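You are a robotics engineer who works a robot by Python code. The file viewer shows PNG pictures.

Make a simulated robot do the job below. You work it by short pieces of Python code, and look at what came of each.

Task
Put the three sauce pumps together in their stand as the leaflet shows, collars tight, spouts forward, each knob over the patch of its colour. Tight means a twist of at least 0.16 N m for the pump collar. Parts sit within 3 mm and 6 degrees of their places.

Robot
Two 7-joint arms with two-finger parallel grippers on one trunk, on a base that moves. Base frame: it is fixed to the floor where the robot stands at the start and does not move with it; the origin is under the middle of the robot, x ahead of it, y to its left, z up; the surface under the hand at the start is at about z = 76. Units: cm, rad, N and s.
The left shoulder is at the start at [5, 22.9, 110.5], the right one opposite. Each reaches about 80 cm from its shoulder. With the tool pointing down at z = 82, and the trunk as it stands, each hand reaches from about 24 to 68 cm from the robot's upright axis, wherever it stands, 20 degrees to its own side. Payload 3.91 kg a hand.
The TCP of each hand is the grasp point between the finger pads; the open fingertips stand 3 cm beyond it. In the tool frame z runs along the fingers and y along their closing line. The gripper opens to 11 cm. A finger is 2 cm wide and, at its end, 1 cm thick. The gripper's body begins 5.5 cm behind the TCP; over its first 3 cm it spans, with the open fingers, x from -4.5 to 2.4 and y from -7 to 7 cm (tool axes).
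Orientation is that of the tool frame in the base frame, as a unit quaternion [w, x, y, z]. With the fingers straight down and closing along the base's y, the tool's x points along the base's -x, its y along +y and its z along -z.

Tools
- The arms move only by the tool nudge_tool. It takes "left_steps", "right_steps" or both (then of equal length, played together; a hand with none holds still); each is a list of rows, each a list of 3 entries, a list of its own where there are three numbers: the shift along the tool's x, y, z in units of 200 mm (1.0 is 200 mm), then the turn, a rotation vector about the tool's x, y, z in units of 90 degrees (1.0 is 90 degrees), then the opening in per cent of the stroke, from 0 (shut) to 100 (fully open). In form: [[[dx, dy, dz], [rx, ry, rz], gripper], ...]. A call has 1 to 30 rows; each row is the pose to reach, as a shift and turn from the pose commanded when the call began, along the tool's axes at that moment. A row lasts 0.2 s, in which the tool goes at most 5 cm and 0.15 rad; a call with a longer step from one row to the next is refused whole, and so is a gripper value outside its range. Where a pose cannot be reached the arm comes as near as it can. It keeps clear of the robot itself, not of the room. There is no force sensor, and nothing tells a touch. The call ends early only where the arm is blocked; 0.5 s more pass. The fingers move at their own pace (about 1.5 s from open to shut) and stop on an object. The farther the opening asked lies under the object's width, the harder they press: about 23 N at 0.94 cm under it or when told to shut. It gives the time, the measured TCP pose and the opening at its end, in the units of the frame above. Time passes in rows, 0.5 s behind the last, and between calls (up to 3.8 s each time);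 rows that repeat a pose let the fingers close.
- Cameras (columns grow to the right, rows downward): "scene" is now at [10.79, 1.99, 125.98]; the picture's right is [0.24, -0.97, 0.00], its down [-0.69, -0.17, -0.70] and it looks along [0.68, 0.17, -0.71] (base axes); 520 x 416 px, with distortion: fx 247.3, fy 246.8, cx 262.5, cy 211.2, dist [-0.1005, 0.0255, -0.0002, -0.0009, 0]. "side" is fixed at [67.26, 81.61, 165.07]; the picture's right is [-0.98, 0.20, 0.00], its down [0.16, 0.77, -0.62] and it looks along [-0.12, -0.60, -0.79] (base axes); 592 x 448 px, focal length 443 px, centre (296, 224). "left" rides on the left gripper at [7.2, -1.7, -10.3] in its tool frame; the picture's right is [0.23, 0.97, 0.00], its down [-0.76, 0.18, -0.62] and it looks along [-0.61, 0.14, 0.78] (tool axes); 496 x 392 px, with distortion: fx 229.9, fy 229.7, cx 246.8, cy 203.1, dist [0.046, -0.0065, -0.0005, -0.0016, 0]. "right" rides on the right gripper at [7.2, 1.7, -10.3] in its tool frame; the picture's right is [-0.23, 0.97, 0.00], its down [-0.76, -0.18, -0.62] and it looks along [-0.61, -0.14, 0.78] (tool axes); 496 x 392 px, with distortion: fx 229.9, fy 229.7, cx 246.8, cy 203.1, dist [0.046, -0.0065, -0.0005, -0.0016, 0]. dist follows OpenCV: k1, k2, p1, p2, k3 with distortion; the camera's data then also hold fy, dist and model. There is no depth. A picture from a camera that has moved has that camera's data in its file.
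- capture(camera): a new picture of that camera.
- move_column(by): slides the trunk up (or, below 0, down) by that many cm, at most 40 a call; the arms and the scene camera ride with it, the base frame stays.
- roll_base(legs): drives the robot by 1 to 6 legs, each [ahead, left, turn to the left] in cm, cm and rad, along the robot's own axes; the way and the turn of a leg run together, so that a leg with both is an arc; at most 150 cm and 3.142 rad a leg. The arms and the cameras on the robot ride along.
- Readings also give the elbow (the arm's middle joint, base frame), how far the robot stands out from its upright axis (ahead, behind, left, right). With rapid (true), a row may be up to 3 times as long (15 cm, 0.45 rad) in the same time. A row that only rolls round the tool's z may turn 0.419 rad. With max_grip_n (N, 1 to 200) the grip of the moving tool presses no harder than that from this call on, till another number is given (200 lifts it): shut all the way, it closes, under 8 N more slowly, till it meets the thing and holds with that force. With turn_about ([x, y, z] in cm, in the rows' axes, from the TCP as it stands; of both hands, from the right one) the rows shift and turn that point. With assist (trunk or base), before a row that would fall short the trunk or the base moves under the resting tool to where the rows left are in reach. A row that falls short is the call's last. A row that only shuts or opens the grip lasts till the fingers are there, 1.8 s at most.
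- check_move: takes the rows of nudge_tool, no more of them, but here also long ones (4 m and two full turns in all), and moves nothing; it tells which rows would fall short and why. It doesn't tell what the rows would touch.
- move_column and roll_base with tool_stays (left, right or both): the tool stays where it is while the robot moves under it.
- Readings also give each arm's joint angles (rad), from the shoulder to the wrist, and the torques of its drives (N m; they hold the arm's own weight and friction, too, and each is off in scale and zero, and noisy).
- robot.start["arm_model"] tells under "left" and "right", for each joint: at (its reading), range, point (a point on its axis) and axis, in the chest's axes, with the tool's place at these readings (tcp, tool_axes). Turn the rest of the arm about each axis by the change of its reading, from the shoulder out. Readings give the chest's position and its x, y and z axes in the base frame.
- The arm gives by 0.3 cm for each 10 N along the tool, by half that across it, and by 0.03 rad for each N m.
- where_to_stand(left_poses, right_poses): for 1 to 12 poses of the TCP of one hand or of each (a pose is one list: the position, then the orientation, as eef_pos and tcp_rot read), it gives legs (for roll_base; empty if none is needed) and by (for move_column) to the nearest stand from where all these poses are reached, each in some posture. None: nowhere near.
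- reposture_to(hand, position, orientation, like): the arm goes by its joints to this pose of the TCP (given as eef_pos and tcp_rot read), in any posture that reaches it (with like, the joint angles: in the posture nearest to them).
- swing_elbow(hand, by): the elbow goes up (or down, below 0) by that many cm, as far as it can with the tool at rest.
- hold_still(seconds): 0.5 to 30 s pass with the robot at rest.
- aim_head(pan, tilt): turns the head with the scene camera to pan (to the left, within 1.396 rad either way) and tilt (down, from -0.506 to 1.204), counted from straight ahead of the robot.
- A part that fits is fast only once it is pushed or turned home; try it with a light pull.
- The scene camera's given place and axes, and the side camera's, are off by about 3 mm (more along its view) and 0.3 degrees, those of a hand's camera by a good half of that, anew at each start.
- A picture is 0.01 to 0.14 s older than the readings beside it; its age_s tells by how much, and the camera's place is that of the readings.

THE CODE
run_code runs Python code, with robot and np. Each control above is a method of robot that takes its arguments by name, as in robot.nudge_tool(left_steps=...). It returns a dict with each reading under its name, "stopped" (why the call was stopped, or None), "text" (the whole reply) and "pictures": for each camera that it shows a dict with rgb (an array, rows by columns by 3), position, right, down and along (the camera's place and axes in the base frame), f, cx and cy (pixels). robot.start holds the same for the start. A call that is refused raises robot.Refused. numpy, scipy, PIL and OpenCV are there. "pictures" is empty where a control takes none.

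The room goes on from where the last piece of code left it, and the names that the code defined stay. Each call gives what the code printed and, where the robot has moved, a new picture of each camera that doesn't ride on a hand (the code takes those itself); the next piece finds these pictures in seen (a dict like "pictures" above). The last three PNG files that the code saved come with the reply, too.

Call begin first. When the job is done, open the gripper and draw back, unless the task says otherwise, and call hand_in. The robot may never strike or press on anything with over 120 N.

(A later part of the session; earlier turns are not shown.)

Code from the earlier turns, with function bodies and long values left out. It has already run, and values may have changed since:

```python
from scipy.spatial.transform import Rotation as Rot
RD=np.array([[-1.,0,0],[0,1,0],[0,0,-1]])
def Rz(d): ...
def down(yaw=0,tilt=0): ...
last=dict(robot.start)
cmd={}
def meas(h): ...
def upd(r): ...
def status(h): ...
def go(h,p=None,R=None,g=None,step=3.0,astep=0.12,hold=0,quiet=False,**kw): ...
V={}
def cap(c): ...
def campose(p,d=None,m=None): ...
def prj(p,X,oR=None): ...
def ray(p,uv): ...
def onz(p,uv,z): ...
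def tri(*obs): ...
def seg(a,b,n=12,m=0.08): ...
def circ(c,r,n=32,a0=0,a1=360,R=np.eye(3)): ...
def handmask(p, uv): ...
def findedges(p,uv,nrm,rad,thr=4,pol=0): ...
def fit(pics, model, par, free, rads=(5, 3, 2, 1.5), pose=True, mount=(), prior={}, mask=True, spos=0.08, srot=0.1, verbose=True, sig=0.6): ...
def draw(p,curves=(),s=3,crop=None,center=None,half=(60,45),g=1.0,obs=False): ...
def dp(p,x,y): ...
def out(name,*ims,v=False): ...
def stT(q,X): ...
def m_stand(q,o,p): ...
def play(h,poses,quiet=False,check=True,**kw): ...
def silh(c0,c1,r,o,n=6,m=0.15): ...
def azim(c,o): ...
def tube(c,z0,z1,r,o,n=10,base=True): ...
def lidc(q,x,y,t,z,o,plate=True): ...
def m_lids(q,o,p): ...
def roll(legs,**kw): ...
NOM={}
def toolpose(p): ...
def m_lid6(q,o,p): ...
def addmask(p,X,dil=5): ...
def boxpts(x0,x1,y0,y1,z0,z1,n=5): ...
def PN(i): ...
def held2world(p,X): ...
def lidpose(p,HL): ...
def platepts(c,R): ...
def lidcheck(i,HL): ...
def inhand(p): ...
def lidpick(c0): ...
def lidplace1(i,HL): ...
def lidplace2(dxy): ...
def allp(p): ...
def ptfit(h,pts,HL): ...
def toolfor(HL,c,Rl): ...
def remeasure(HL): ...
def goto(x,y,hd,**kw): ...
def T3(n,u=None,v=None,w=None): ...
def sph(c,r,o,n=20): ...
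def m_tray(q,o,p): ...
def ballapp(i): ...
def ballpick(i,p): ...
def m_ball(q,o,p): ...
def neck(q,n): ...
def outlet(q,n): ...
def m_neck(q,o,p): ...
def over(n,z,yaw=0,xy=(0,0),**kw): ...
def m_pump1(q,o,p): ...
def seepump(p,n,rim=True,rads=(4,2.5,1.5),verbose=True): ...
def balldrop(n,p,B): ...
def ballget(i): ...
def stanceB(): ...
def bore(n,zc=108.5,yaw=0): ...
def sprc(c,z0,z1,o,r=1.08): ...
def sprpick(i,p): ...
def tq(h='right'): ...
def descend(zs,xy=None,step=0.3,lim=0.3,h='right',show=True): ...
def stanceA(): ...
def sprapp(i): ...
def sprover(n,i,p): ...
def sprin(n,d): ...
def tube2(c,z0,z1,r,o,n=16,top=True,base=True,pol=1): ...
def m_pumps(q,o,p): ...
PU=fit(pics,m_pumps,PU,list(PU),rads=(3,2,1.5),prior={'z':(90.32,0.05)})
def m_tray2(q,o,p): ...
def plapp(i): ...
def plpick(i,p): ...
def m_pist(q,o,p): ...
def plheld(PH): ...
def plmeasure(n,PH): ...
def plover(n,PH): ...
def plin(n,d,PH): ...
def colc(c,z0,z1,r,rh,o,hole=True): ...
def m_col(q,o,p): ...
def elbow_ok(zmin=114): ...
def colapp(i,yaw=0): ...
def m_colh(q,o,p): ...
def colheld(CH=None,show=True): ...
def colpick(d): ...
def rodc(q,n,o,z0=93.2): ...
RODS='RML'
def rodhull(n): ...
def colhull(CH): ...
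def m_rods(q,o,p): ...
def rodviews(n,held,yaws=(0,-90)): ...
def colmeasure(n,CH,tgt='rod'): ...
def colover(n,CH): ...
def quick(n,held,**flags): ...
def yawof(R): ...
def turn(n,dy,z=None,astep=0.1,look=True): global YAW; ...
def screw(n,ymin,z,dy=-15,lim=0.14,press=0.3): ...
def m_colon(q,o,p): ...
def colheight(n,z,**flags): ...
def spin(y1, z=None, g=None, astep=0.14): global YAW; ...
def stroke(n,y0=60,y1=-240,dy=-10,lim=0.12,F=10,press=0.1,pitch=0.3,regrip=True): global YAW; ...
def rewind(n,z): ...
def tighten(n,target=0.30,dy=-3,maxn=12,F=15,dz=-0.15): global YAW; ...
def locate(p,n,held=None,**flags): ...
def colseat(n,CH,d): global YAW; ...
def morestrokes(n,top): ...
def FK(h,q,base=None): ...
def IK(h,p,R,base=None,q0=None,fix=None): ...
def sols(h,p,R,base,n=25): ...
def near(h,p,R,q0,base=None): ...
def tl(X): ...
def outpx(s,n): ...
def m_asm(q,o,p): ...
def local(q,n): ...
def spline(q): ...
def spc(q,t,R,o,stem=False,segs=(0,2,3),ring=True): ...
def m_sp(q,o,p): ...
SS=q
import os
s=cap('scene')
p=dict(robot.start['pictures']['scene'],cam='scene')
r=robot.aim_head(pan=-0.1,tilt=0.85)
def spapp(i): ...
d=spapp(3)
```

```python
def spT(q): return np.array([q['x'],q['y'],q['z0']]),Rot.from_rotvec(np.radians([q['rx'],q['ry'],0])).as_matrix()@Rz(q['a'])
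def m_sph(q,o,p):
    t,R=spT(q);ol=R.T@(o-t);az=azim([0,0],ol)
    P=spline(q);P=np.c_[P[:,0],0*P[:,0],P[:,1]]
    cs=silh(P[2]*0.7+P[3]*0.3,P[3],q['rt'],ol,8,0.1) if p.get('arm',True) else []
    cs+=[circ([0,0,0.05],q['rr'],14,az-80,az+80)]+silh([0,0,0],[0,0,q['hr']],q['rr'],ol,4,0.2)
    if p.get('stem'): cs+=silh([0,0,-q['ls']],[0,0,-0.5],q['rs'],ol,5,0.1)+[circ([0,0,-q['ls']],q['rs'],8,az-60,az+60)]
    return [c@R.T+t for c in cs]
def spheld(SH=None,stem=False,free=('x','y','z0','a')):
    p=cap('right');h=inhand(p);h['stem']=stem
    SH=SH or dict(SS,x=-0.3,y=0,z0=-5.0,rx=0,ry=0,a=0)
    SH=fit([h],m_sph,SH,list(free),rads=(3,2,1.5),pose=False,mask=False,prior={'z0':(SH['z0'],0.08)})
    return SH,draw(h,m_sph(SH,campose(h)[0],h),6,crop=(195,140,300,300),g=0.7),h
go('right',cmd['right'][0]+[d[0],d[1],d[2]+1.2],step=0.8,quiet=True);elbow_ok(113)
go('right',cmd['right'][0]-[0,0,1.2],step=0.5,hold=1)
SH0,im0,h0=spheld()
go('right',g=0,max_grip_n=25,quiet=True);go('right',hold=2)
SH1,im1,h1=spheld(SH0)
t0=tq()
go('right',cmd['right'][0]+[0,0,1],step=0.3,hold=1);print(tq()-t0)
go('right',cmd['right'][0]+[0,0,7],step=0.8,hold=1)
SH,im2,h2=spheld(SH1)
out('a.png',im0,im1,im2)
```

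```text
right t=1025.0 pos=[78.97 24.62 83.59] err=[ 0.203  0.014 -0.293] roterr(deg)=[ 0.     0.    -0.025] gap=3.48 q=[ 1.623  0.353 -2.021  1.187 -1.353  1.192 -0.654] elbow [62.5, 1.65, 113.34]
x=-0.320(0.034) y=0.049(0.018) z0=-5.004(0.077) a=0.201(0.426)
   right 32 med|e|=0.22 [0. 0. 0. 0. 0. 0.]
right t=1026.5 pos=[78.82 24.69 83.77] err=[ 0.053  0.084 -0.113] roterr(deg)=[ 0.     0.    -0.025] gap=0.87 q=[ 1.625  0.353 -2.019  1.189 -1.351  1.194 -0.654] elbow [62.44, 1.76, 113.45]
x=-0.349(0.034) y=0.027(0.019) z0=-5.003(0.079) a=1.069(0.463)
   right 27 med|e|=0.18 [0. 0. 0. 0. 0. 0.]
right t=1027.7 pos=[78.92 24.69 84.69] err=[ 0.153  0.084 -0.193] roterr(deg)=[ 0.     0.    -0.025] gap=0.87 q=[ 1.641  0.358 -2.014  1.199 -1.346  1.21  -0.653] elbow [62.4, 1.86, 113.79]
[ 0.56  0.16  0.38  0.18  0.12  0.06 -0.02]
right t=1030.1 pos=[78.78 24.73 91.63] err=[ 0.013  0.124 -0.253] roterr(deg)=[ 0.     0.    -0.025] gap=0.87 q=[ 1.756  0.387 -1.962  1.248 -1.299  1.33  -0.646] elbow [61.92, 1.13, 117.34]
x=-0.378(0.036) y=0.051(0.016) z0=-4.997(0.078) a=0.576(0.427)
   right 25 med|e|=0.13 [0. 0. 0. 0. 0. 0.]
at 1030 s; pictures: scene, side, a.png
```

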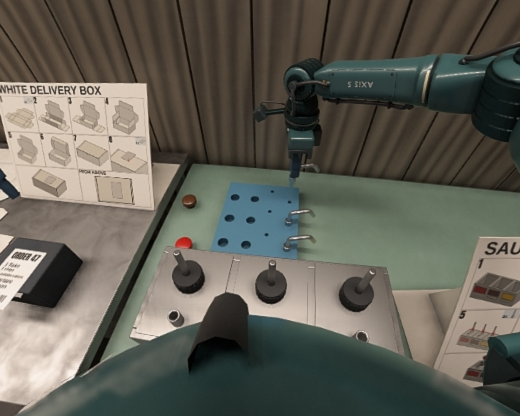

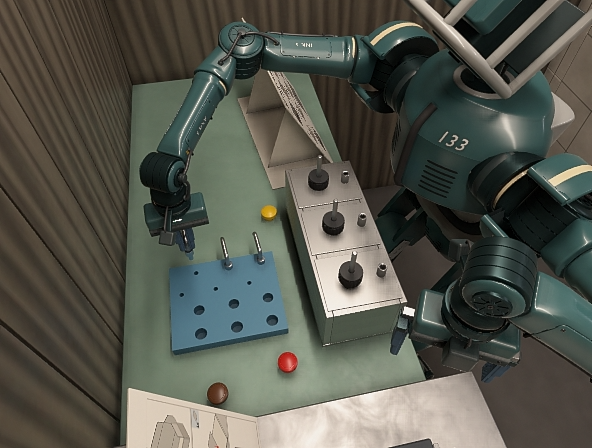

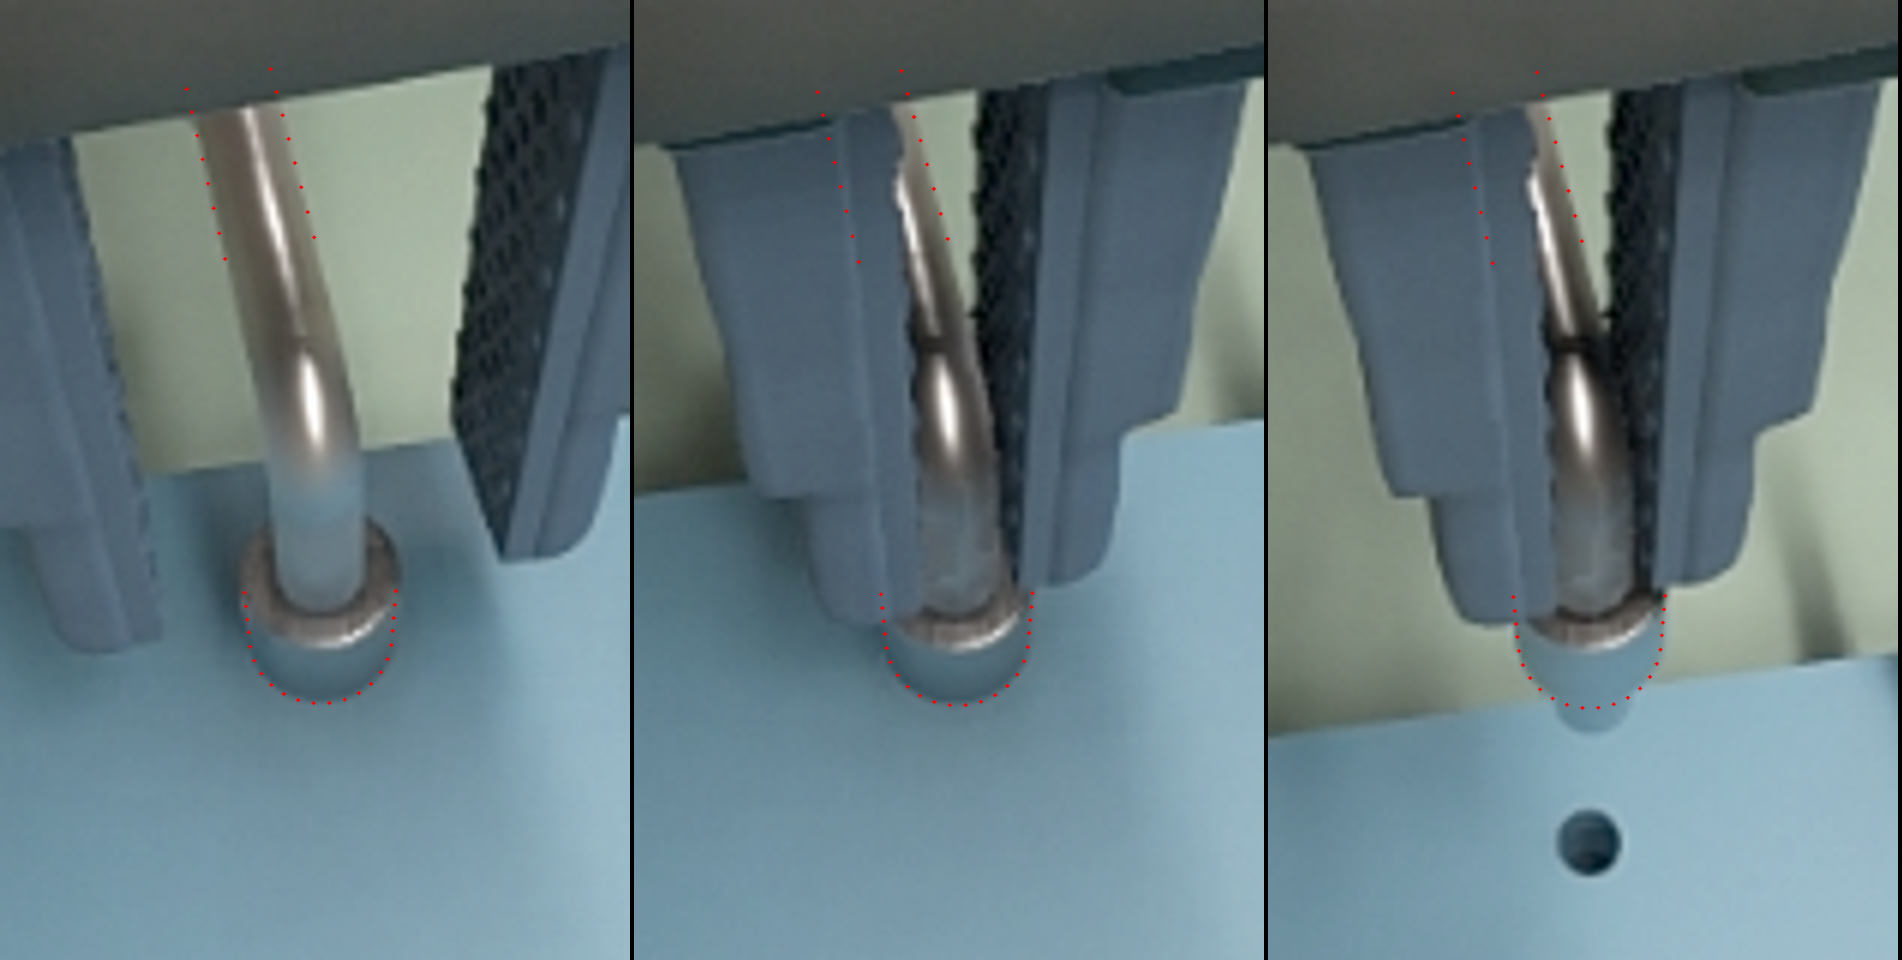

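```python
u=dp(h2,1590-1268,733)
for rs in(0.45,0.5,0.55):
    o=campose(h2)[0];v=ray(h2,u);c=np.array([SH['x'],SH['y']]);dd=(o[:2]-c)/np.linalg.norm(o[:2]-c);tgt=c+rs*dd
    s=((tgt-o[:2])@dd)/(v[:2]@dd);print(rs,o+v*s,'ls',SH['z0']-(o+v*s)[2])
go('right',[74,25,109],down(-110,0),quiet=True);elbow_ok()
go('right',[58,30,109],down(-180,0));elbow_ok()
roll([[-3.6,-0.6,0]])
print(status('right'),status('left'))
s=cap('scene');out('a.png',draw(s,[],7,center=meas('right')[0]-[0,0,2],half=(70,70),g=0.7))
```

```text
0.45 [-0.816  0.152 -6.757] ls 1.7599680350972369
0.5 [-0.865  0.163 -6.625] ls 1.6282153898929783
0.55 [-0.914  0.174 -6.493] ls 1.4964627446887198
right t=1034.5 pos=[ 58.    29.94 108.84] err=[ 0.   -0.06 -0.16] roterr(deg)=[-0.229 -0.115  0.344] gap=0.87 q=[ 2.389  0.321 -1.99   1.838 -0.838  1.325  1.471] elbow [53.79, 0.8, 134.08]
base [17.84, 23.88, 0.226] stopped None stands out [46.3, 29.5, 59.2, 37.3]
right t=1035.6 pos=[ 54.61  28.57 108.76] err=[0. 0. 0.] roterr(deg)=[0. 0. 0.] gap=0.87 q=[ 2.386  0.323 -1.99   1.834 -0.834  1.325  1.473] left t=1035.6 pos=[ 40.59  62.59 109.8 ] err=[0. 0. 0.] roterr(deg)=[0. 0. 0.] gap=10.96 q=[ 2.087  1.37  -1.525  2.171 -1.15   1.955 -1.431]
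at 1036 s; pictures: scene, side, a.png
```

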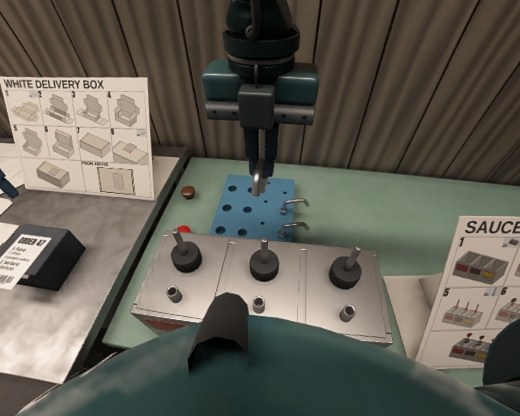

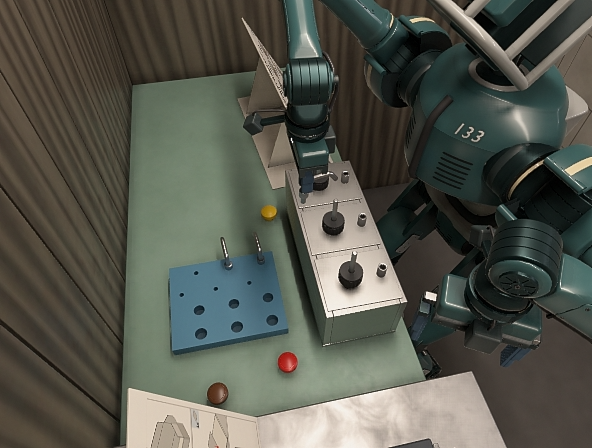

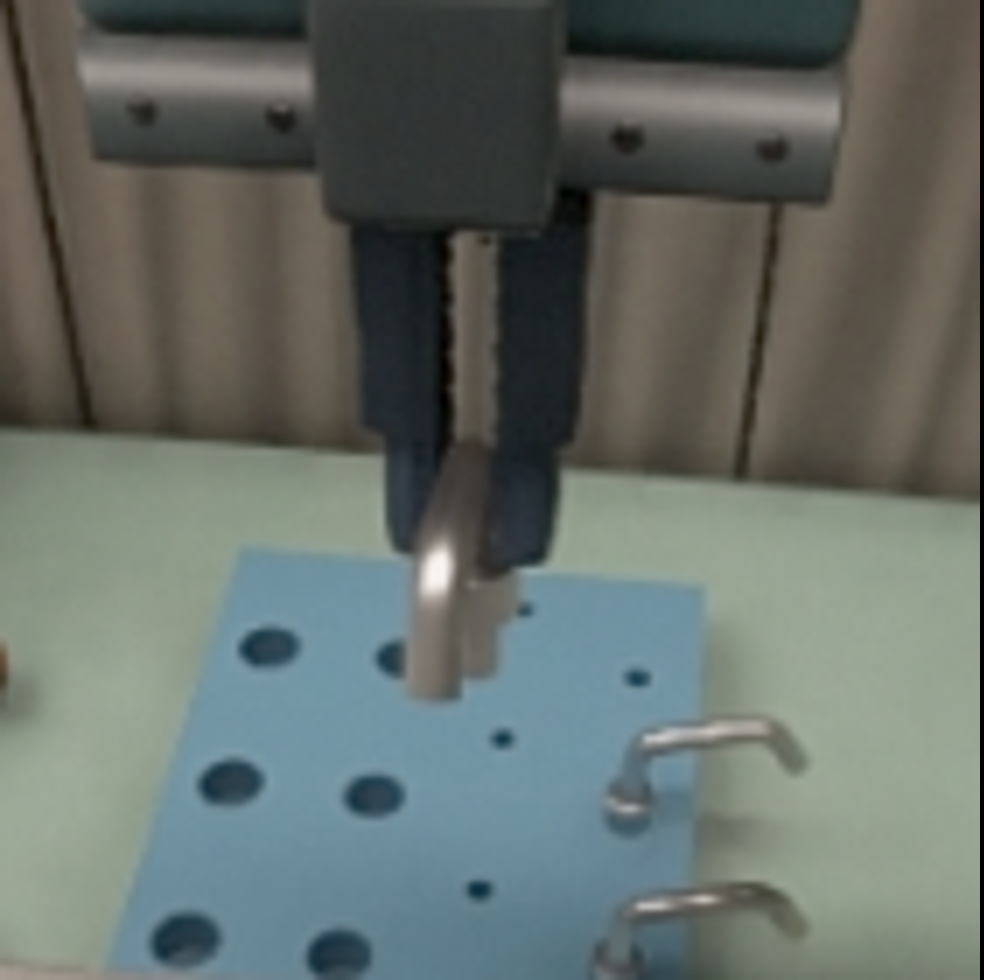

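```python
SH.update(ls=1.65,rs=0.5)
def sphull(SH): return np.vstack([circ([SH['x'],SH['y'],SH['z0']+z],r,12) for z,r in((1.7,0.87),(0,0.87),(-1.7,0.52))])
def stemtip(SH): t,R=spT(SH);return t+R@[0,0,-SH['ls']]
def spover(n,z,**kw):
    R=down(-180,0);o=outlet(PU,n);tip=R@RD.T@stemtip(SH)
    go('right',[o[0]-tip[0],o[1]-tip[1],z],R,**kw)
spover('L',109);spover('L',102.1,step=1.5,hold=1)
go('left',[41,62,108],down(165,0),quiet=True)
go('left',[41,60,106],down(270,0),quiet=True)
R=down(270,35);go('left',np.array([41.6,66.5,105])-R@NOM['left'][0],R,hold=1)
pl=cap('left');pr=cap('right')
def m_spw(SH,p0,o):
    t,R=toolpose(p0);ts,Rs=spT(SH);M=R@RD.T
    return spc(SH,M@ts+t,M@Rs,o,stem=True)
out('a.png',draw(pl,m_asm(PU,campose(pl)[0],pl)+m_spw(SH,pr,campose(pl)[0]),3,crop=(0,100,496,392),g=0.8))
out('b.png',draw(pr,m_asm(PU,campose(pr)[0],pr),3,g=0.8))
```

```text
right t=1037.3 pos=[ 41.37  40.18 109.05] err=[ 0.095 -0.095  0.05 ] roterr(deg)=[-0.     0.115 -0.229] gap=0.87 q=[ 2.452 -0.091 -1.787  1.721 -0.691  1.251  1.784] elbow [46.34, 11.85, 136.22]
right t=1038.6 pos=[ 41.34  40.28 101.98] err=[ 0.065  0.005 -0.12 ] roterr(deg)=[-0.     0.229 -0.115] gap=0.87 q=[ 2.381 -0.154 -1.885  1.81  -0.782  1.073  1.841] elbow [46.99, 13.93, 134.28]
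left t=1047.5 pos=[ 43.2   54.76 100.61] err=[-0.1    0.066 -0.082] roterr(deg)=[-0.23   0.155 -0.049] gap=10.96 q=[ 1.82   1.452 -1.716  2.18  -0.941  1.351  2.026] elbow [16.13, 78.43, 113.72]
at 1048 s; pictures: scene, side, a.png, b.png
```

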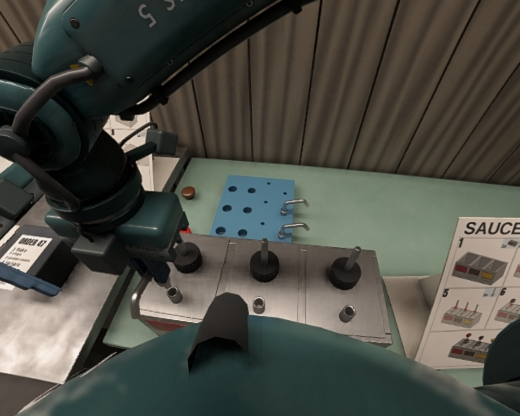

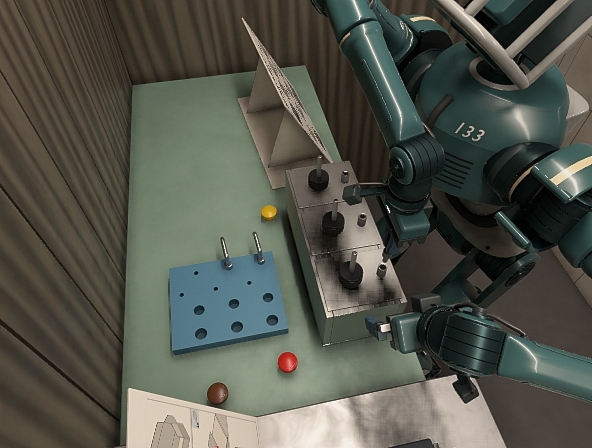

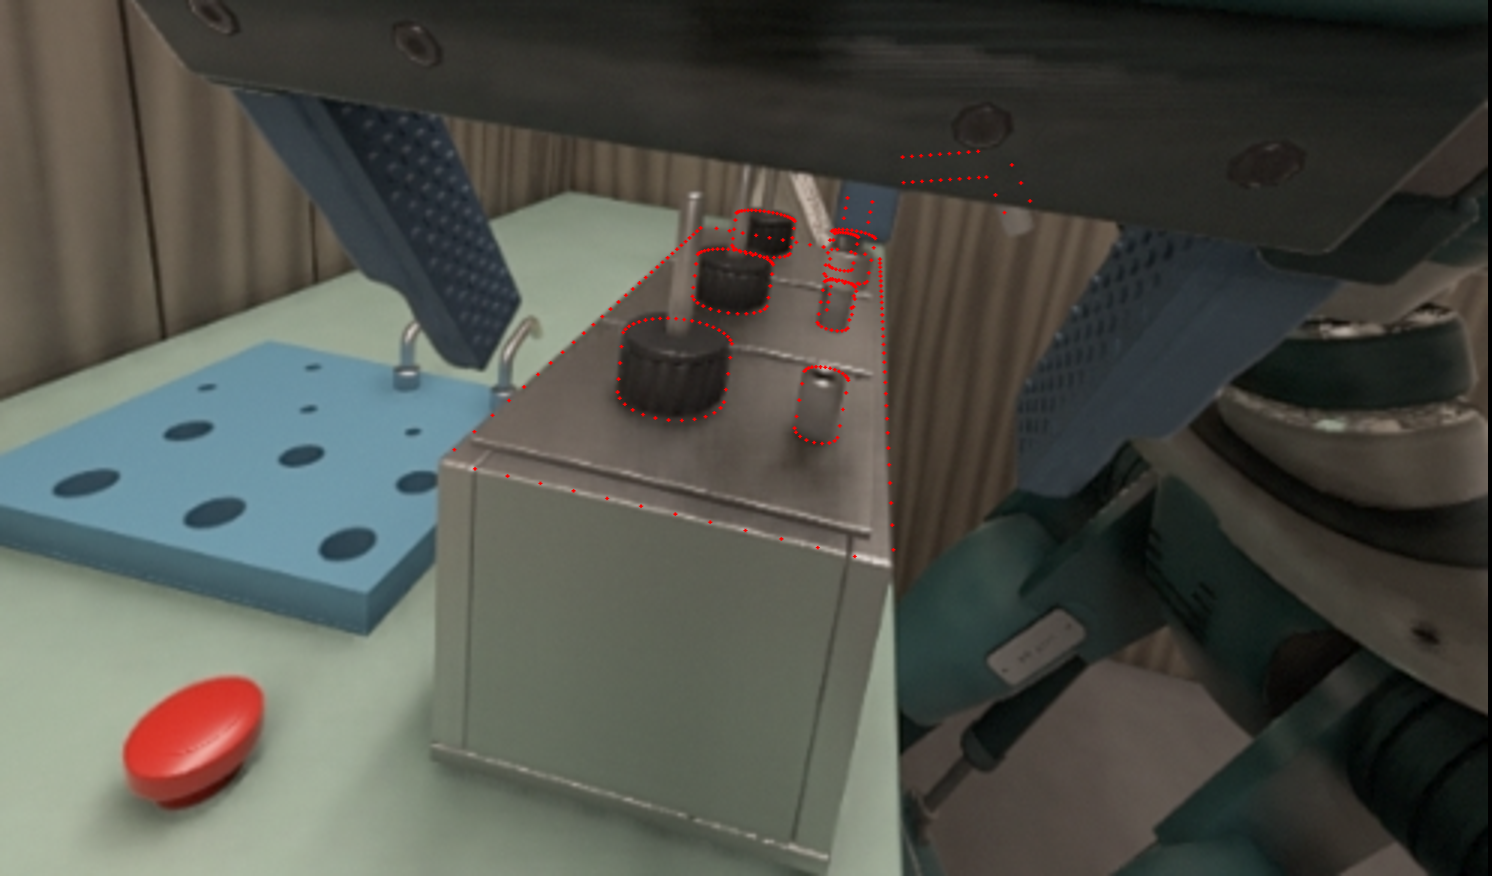

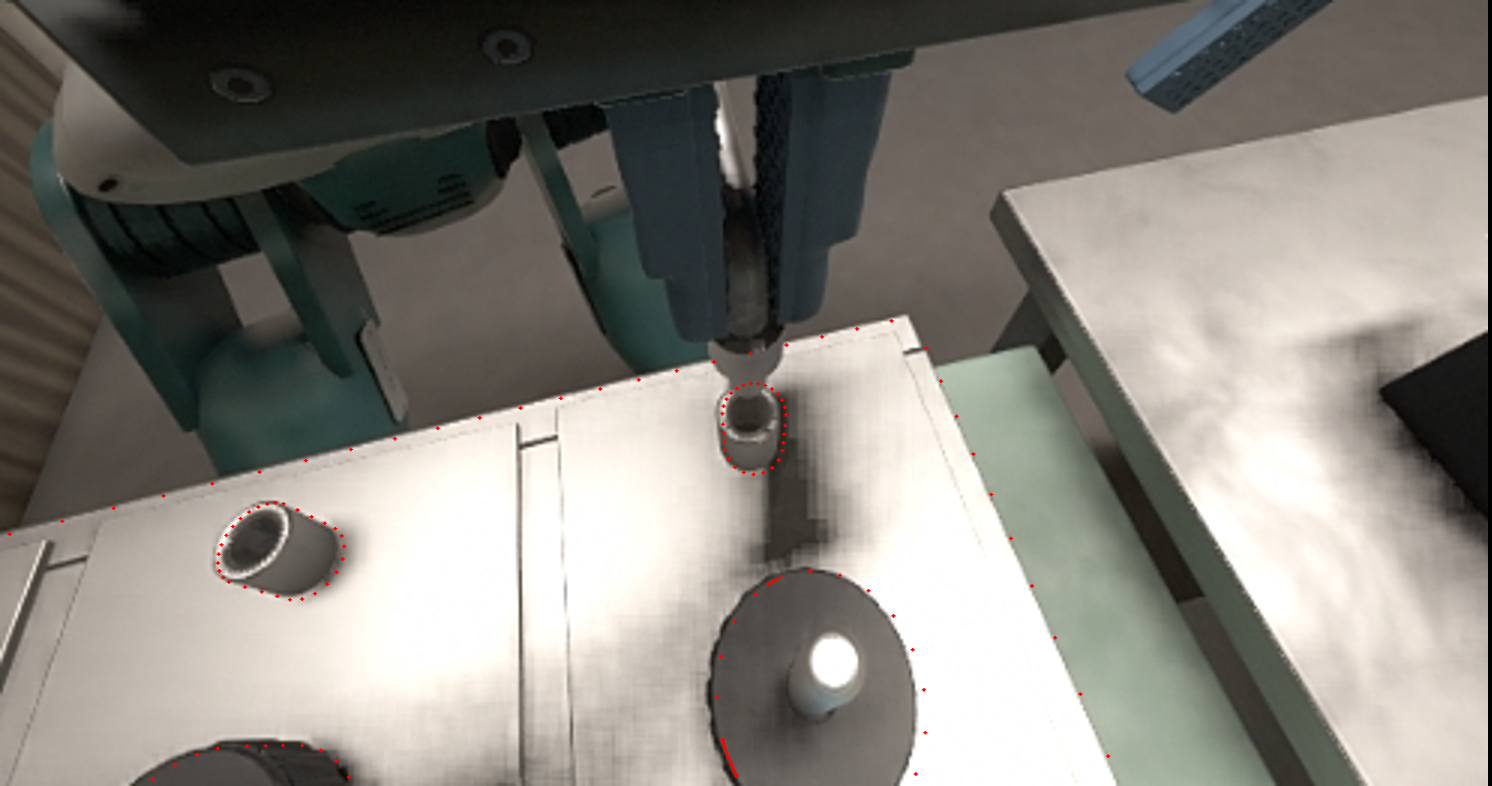

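```python
SPIN=''
def spouthull(n):
    o=outlet(PU,n);return [np.vstack([circ([o[0],o[1],92.9],0.9,10),circ([o[0],o[1],94.7],0.9,10),circ([o[0],o[1],97.5],0.6,10)]),np.vstack([circ([o[0],o[1],97],0.6,10),circ([o[0]-4.5,o[1],98.5],0.6,10),circ([o[0]-6,o[1],96],0.6,10),circ([o[0],o[1],97.9],0.6,10)])]
def loc2(p,held=None,verbose=True,**flags):
    p.update(flags);handmask(p,np.zeros((1,2)))
    if held is not None: addmask(p,held2world(p,held),5)
    for k in RODS: addmask(p,rodhull(k),5)
    for k in SPIN:
        for X in spouthull(k): addmask(p,X,5)
    fit([p],m_asm,PU,[],rads=(4,3,2,1.5),verbose=False,spos=0.15,srot=0.15)
    e=np.abs(((prj(p,np.vstack([c[0] if isinstance(c,tuple) else c for c in m_asm(PU,campose(p)[0],p)]))-p['_obs'][0])*p['_obs'][1]).sum(1))[p['_obs'][2]]
    if verbose: print('  located: n=%d med=%.2f d='%(len(e),np.median(e)),p['d'],'true-cmd',toolpose(p)[0]-p['cmd'][0],'rot',np.degrees(Rot.from_matrix(toolpose(p)[1]@p['cmd'][1].T).as_rotvec()))
def spmeasure(n,SH):
    p=cap('right');loc2(p,sphull(SH))
    # refine this outlet alone in this picture
    def m(q,o,pp): return tube2([q['x'],q['y']],PU['z'],PU['z']+PU['ho'],PU['ro'],o,16)
    o=outlet(PU,n);q=fit([p],m,dict(x=o[0],y=o[1]),['x','y'],rads=(2,1.5),pose=False,verbose=False,prior={'x':(o[0],0.05),'y':(o[1],0.05)})
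    b=held2world(p,stemtip(SH));d=np.array([q['x'],q['y']])-b[:2]
    print('tip',b,'outlet',o,'local',np.array([q['x'],q['y']])-o[:2],'d',d)
    return d,b,p
d,b,pr=spmeasure('L',SH)
go('right',cmd['right'][0]+[*d,93.55-b[2]],step=0.5,hold=1)
d,b,pr=spmeasure('L',SH)
pl=cap('left');loc2(pl,pumps='L')
def show2(pl,pr,n):
    c=outlet(PU,n)
    out('a.png',draw(pl,[],14,center=c+[0,0,1],half=(22,32),g=0.7),draw(pl,m_asm(PU,campose(pl)[0],pl)+m_spw(SH,pr,campose(pl)[0]),14,center=c+[0,0,1],half=(22,32),g=0.7),draw(pr,m_asm(PU,campose(pr)[0],pr),14,center=c,half=(22,32),g=0.7))
show2(pl,pr,'L')
```

```text
located: n=94 med=0.20 d= [ 0.106  0.199 -0.056 -0.173  0.094  0.016] true-cmd [ 0.066 -0.003  0.012] rot [-0.22   0.246 -0.079]
tip [41.69  40.195 95.464] outlet [41.653 40.224 92.916] local [-0.027 -0.   ] d [-0.065  0.028]
right t=1048.6 pos=[ 41.12  40.25 100.35] err=[-0.09  -0.053  0.164] roterr(deg)=[-0.     0.229 -0.229] gap=0.87 q=[ 2.374 -0.183 -1.927  1.827 -0.792  1.011  1.85 ] elbow [47.01, 14.63, 134.26]
  located: n=91 med=0.25 d= [ 0.108  0.095  0.091 -0.126  0.1    0.028] true-cmd [ 0.064 -0.029  0.053] rot [-0.146  0.247 -0.073]
tip [41.624 40.205 93.591] outlet [41.653 40.224 92.916] local [-0.012  0.014] d [0.017 0.032]
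  located: n=94 med=0.24 d= [-0.121 -0.167 -0.05   0.043  0.014  0.095] true-cmd [-0.064 -0.157 -0.019] rot [-0.031  0.152 -0.059]
at 1049 s; pictures: scene, side, a.png
```

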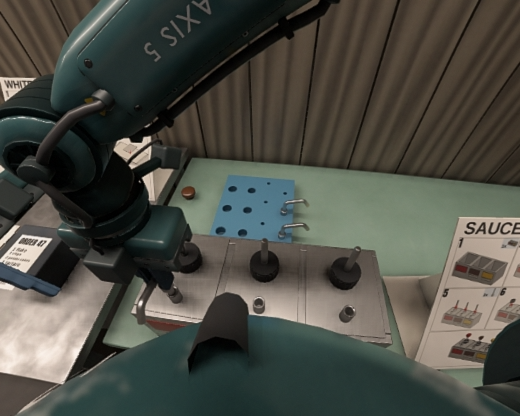

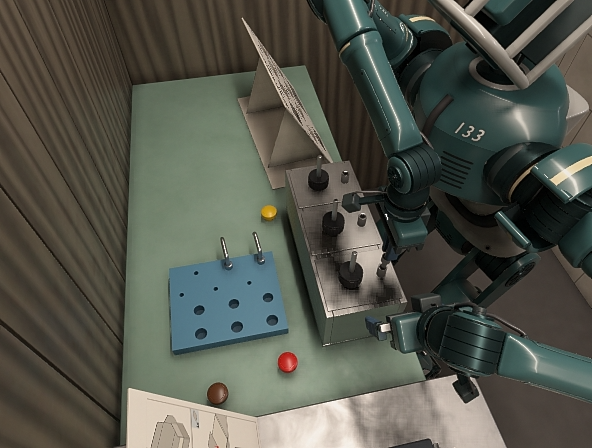

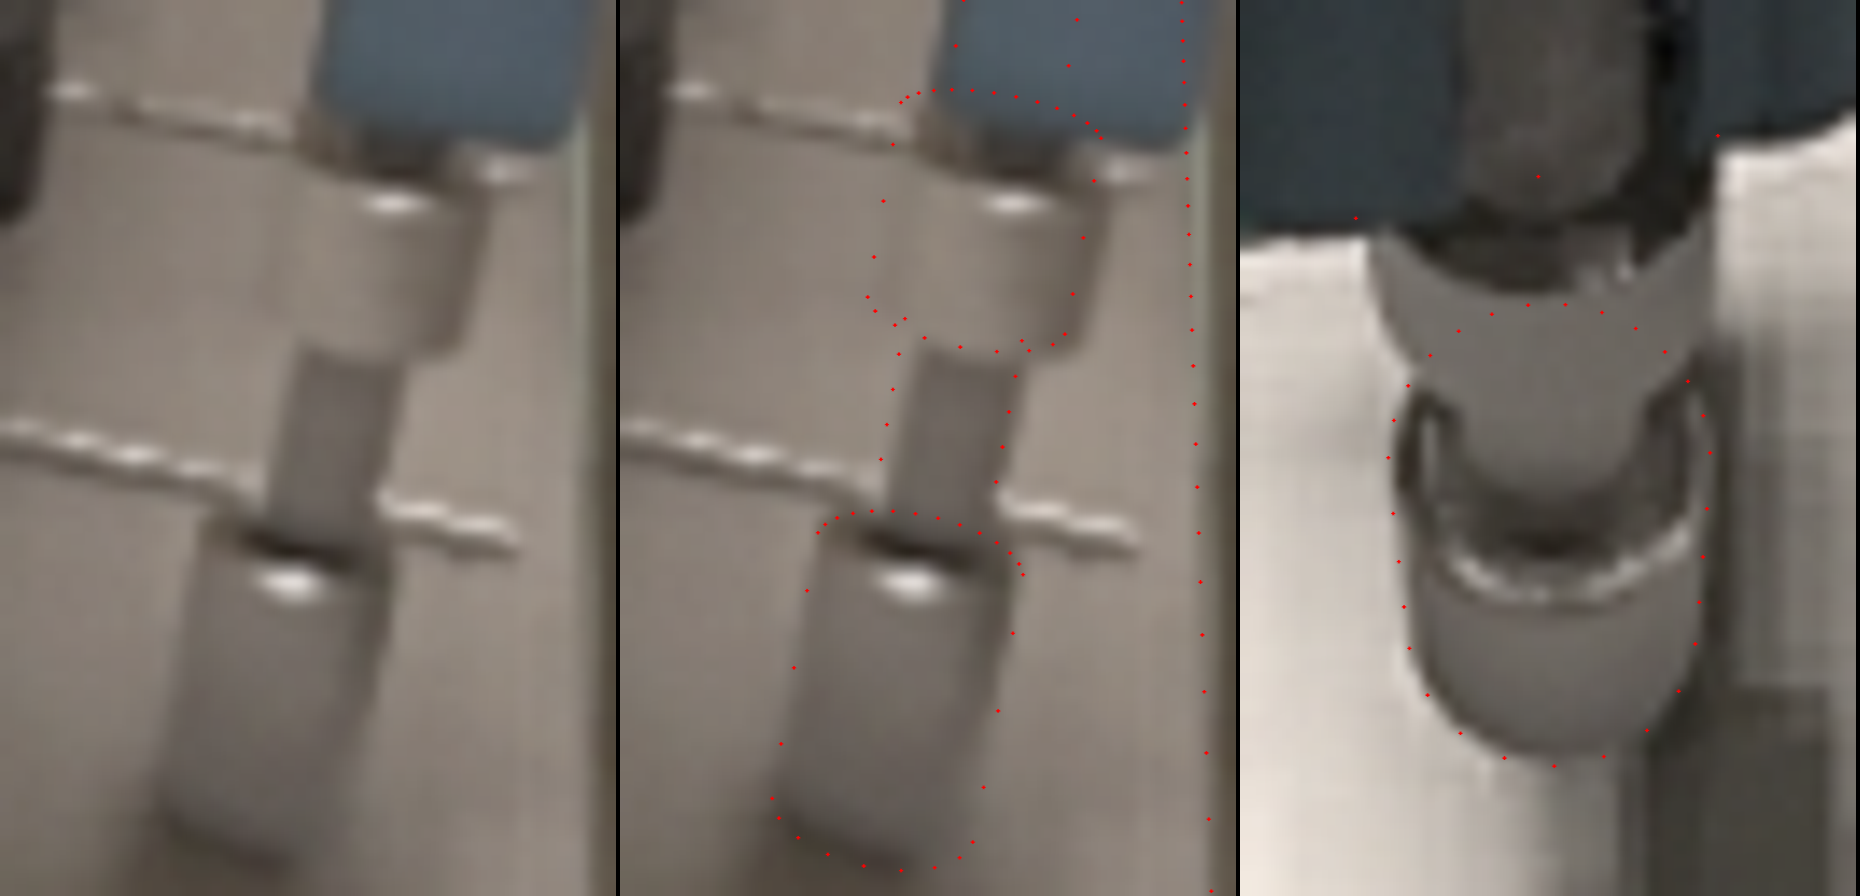

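```python
SH.update(x=-0.28,z0=-5.15,ls=1.95,rs=0.48)
go('right',cmd['right'][0]+[0.11,0.03,0],hold=1,quiet=True)
pl=cap('left');pl['d']=np.array([-0.121,-0.167,-0.05,0.043,0.014,0.095]);ims=[draw(pl,[],9,center=outlet(PU,'L')+[0,0,1],half=(20,32),g=0.7)]
def feed(n,zs,lim=0.25,useleft=False,ims=None):
    t0=tq();e0=None
    for z in zs:
        go('right',cmd['right'][0]*[1,1,0]+[0,0,z],step=0.25,hold=1,quiet=True)
        p=cap('right');loc2(p,sphull(SH),verbose=False,noout=n);t=toolpose(p)[0];e=t-cmd['right'][0]
        if e0 is None: e0=e
        print('%.2f'%z,'true',np.round(t,2),'dev',np.round(e-e0,2),'meas',np.round(meas('right')[0]-cmd['right'][0],2),'dtq',tq()-t0,'gap',last['right_finger_gap'])
        if useleft:
            pl=cap('left');ims.append(draw(pl,[],9,center=outlet(PU,n)+[0,0,1],half=(20,32),g=0.7))
        if e[2]-e0[2]>lim: print('resistance');break
    return p
p=feed('L',[100.1,99.8,99.5,99.0,98.6],useleft=True,ims=ims)
out('a.png',*ims[:1],*ims[2:])
```

```text
100.10 true [ 41.39  40.28 100.15] dev [0. 0. 0.] meas [ 0.02 -0.12  0.06] dtq [ 0.18 -0.93 -0.23  0.48 -0.07 -0.15  0.07] gap 0.87
99.80 true [41.39 40.28 99.86] dev [-0.    0.    0.01] meas [ 0.03 -0.13  0.05] dtq [ 0.22 -0.84 -0.12  0.27 -0.03 -0.12  0.05] gap 0.87
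99.50 true [41.41 40.28 99.53] dev [ 0.02 -0.   -0.02] meas [-0.02 -0.07  0.1 ] dtq [ 0.2  -0.87 -0.16  0.48 -0.03 -0.13  0.06] gap 0.87
99.00 true [41.39 40.28 99.02] dev [-0.    0.   -0.03] meas [ 0.01 -0.   -0.13] dtq [ 0.45 -0.79 -0.15  0.41 -0.03 -0.15  0.06] gap 0.87
98.60 true [41.4  40.27 98.62] dev [ 0.01 -0.01 -0.03] meas [-0.03 -0.12  0.06] dtq [ 0.48 -1.04  0.03  0.46  0.02 -0.13  0.07] gap 0.87
at 1053 s; pictures: scene, side, a.png
```

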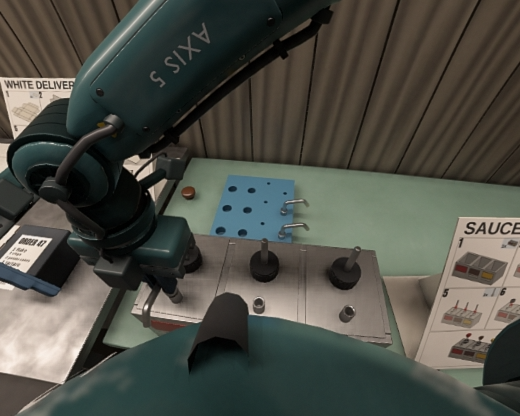

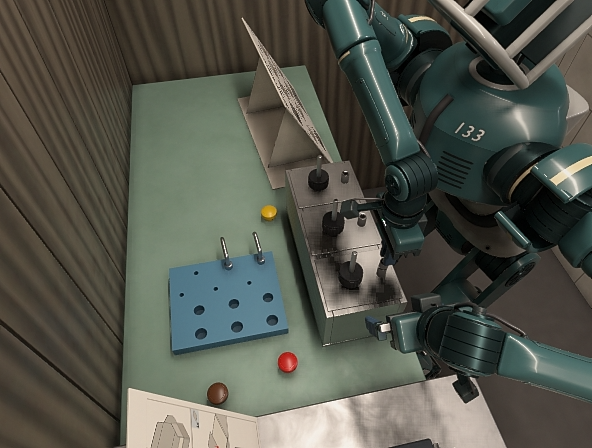

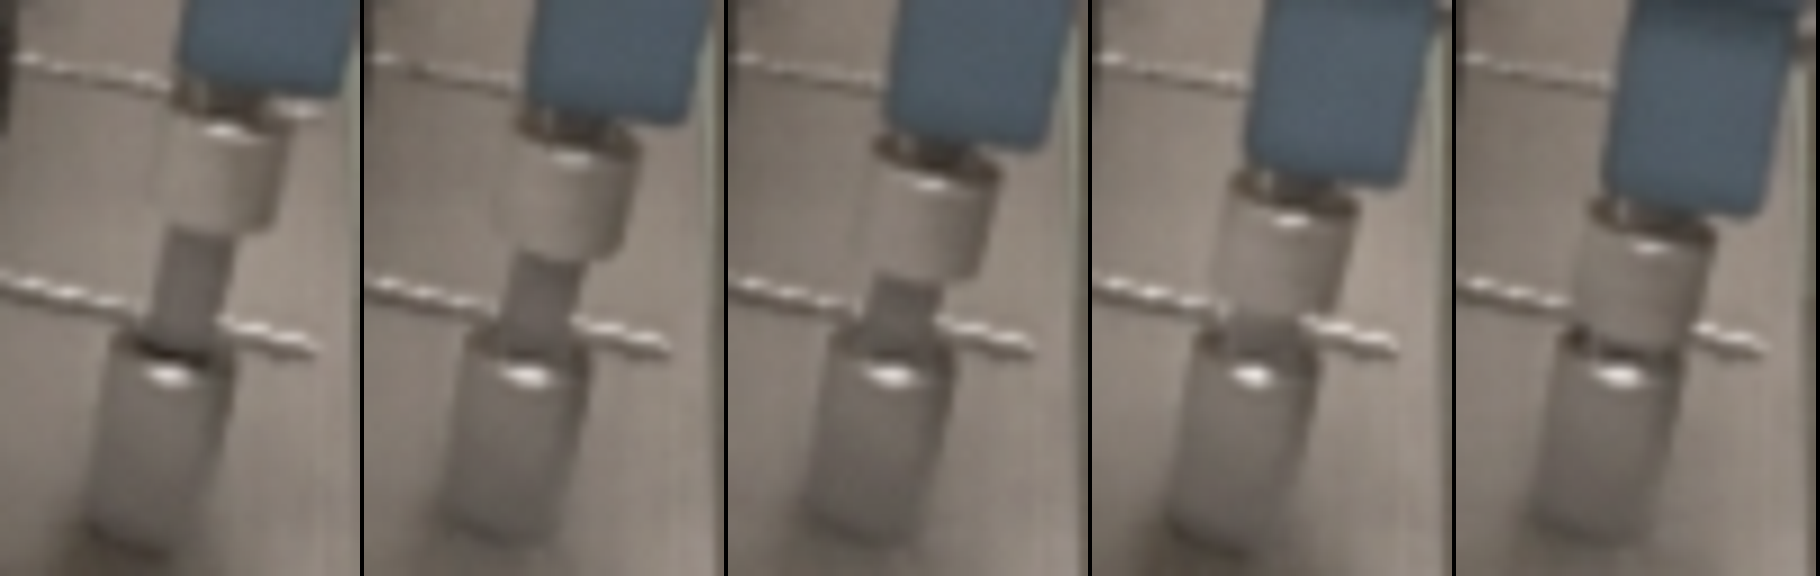

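```python
ims=[]
p=feed('L',[98.45,98.3,98.15,98.0,97.85,97.7,97.55],lim=0.42,useleft=True,ims=ims)
out('a.png',*ims[:4]);out('b.png',*ims[4:])
```

```text
98.45 true [41.41 40.27 98.48] dev [0. 0. 0.] meas [ 0.02 -0.16 -0.06] dtq [-0.41  0.03 -0.26  0.   -0.05 -0.05  0.01] gap 0.87
98.30 true [41.42 40.27 98.28] dev [ 0.01  0.   -0.05] meas [ 0.01 -0.18  0.04] dtq [-0.17  0.13 -0.21  0.02 -0.04 -0.01 -0.02] gap 0.87
98.15 true [41.42 40.26 98.17] dev [ 0.01 -0.01 -0.01] meas [-0.   -0.11  0.  ] dtq [-0.21  0.27 -0.12  0.02 -0.02  0.04 -0.02] gap 0.87
98.00 true [41.42 40.29 98.17] dev [0.01 0.02 0.14] meas [-0.   -0.08  0.15] dtq [-0.05  0.07 -0.51  0.4  -0.1  -0.2   0.01] gap 0.87
97.85 true [41.42 40.28 98.16] dev [0.01 0.01 0.28] meas [-0.  -0.1  0.3] dtq [-2.   -1.48 -1.59  0.78 -0.15 -0.3  -0.03] gap 0.87
97.70 true [41.42 40.28 98.15] dev [0.01 0.01 0.42] meas [-0.   -0.1   0.44] dtq [-2.19 -1.9  -1.87  1.05 -0.11 -0.24 -0.04] gap 0.87
resistance
at 1056 s; pictures: scene, side, a.png, b.png
```

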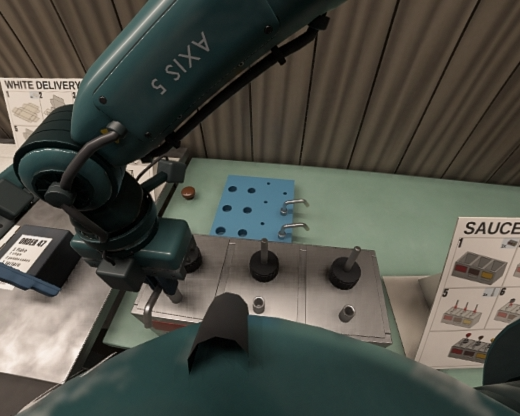

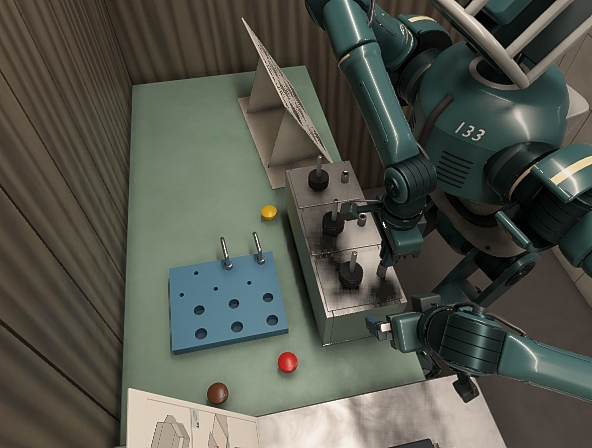

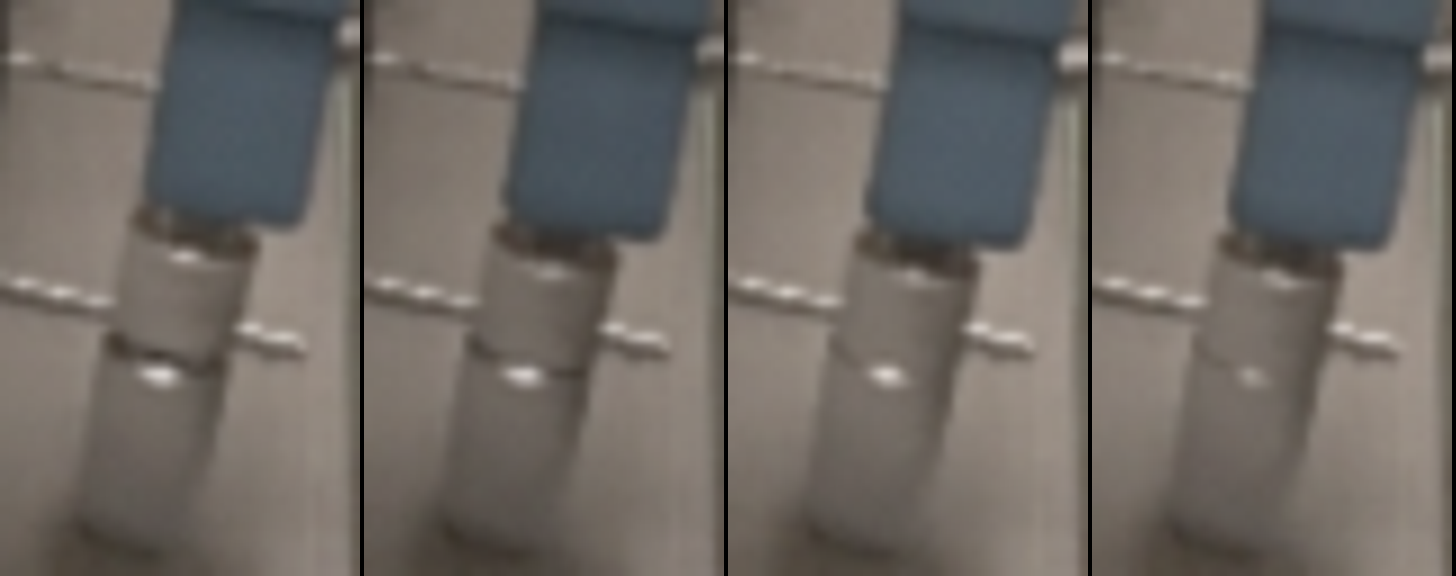

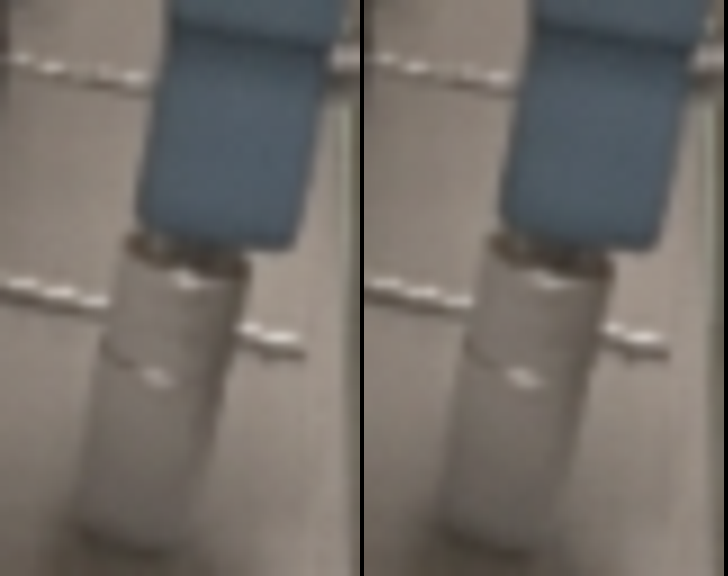

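```python
ims=[]
p=feed('L',[97.55,97.4],lim=0.9,useleft=True,ims=ims)
p=feed('L',[97.9,98.1,98.25,98.4],lim=0.9,useleft=True,ims=ims)
out('a.png',*ims[1:])
```

```text
97.55 true [41.43 40.3  98.16] dev [0. 0. 0.] meas [-0.   -0.09  0.59] dtq [-1.18 -1.79 -1.03  0.43 -0.14 -0.23  0.02] gap 0.87
97.40 true [41.43 40.3  98.15] dev [-0.    0.    0.15] meas [-0.   -0.08  0.74] dtq [-1.4  -2.05 -1.17  0.74 -0.13 -0.19 -0.01] gap 0.87
97.90 true [41.4  40.31 98.16] dev [0. 0. 0.] meas [-0.01 -0.08  0.25] dtq [ 3.01  2.82  2.93 -0.71  0.45  0.26  0.05] gap 0.87
98.10 true [41.4  40.3  98.16] dev [-0.   -0.01 -0.2 ] meas [-0.02 -0.09  0.05] dtq [ 3.09  4.92  3.15 -2.13  0.4   0.5  -0.02] gap 0.87
98.25 true [41.42 40.29 98.25] dev [ 0.01 -0.02 -0.26] meas [-0.   -0.07 -0.02] dtq [ 4.04  4.66  3.28 -1.81  0.31  0.49  0.02] gap 0.87
98.40 true [41.4  40.29 98.45] dev [-0.01 -0.02 -0.21] meas [-0.   -0.06  0.05] dtq [ 4.04  4.47  3.2  -2.17  0.31  0.54  0.  ] gap 0.87
at 1059 s; pictures: scene, side, a.png
```

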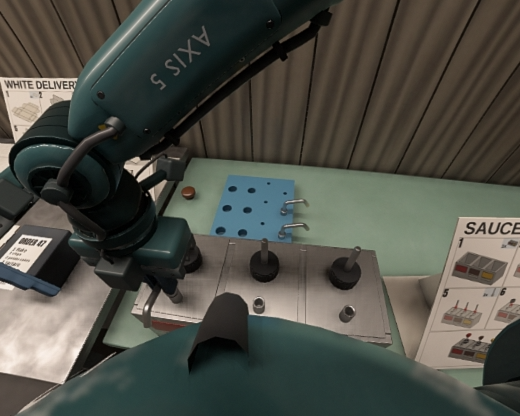

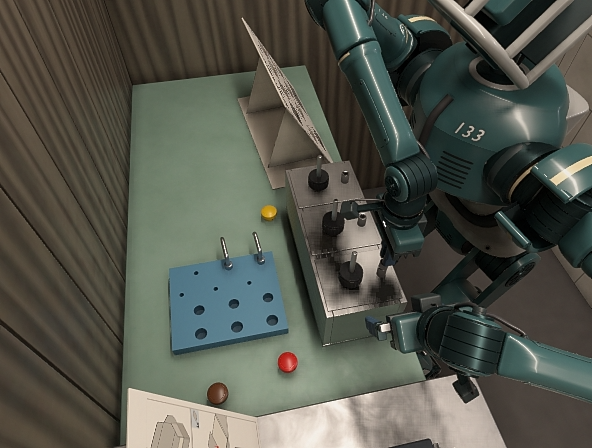

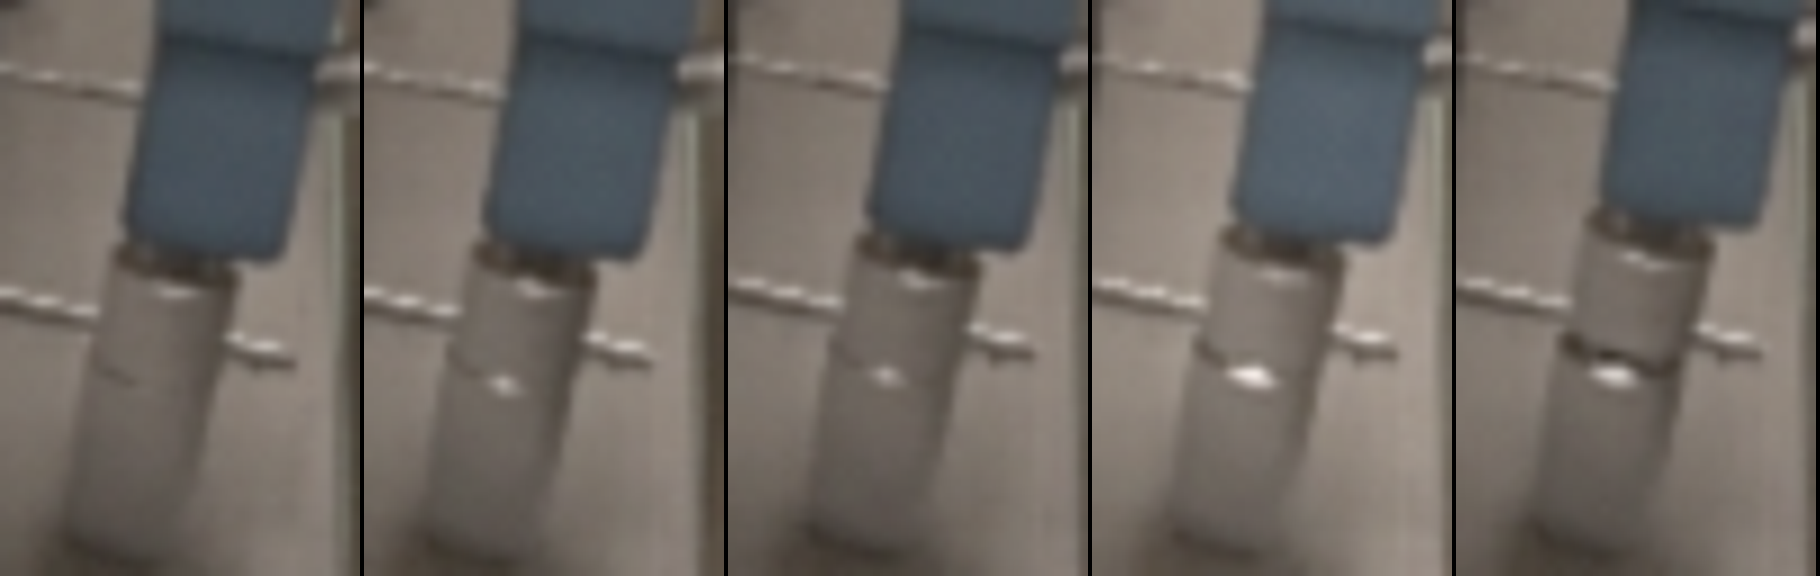

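```python
go('right',cmd['right'][0]*[1,1,0]+[0,0,98.0],step=0.2,hold=1,quiet=True)
go('right',cmd['right'][0]*[1,1,0]+[0,0,98.1],hold=1,quiet=True)
a=cap('left')
go('right',g=30,quiet=True);go('right',hold=2,quiet=True)
b=cap('left');pr=cap('right')
go('right',cmd['right'][0]*[1,1,0]+[0,0,106],step=1.2,hold=1)
c=cap('left');pr2=cap('right')
out('a.png',*[draw(p,[],7,center=outlet(PU,'L')+[-2,0,2],half=(44,44),g=0.7) for p in(a,b,c)])
r=robot.aim_head(pan=-0.85,tilt=0.8);upd(r)
s=cap('scene');out('b.png',draw(s,[],3.5))
```

```text
right t=1063.4 pos=[ 41.36  40.28 106.13] err=[ 0.04  -0.053  0.13 ] roterr(deg)=[-0.115 -0.    -0.115] gap=3.27 q=[ 2.433 -0.12  -1.836  1.765 -0.719  1.162  1.801] elbow [46.37, 12.7, 135.86]
at 1065 s; pictures: scene, side, a.png, b.png
```

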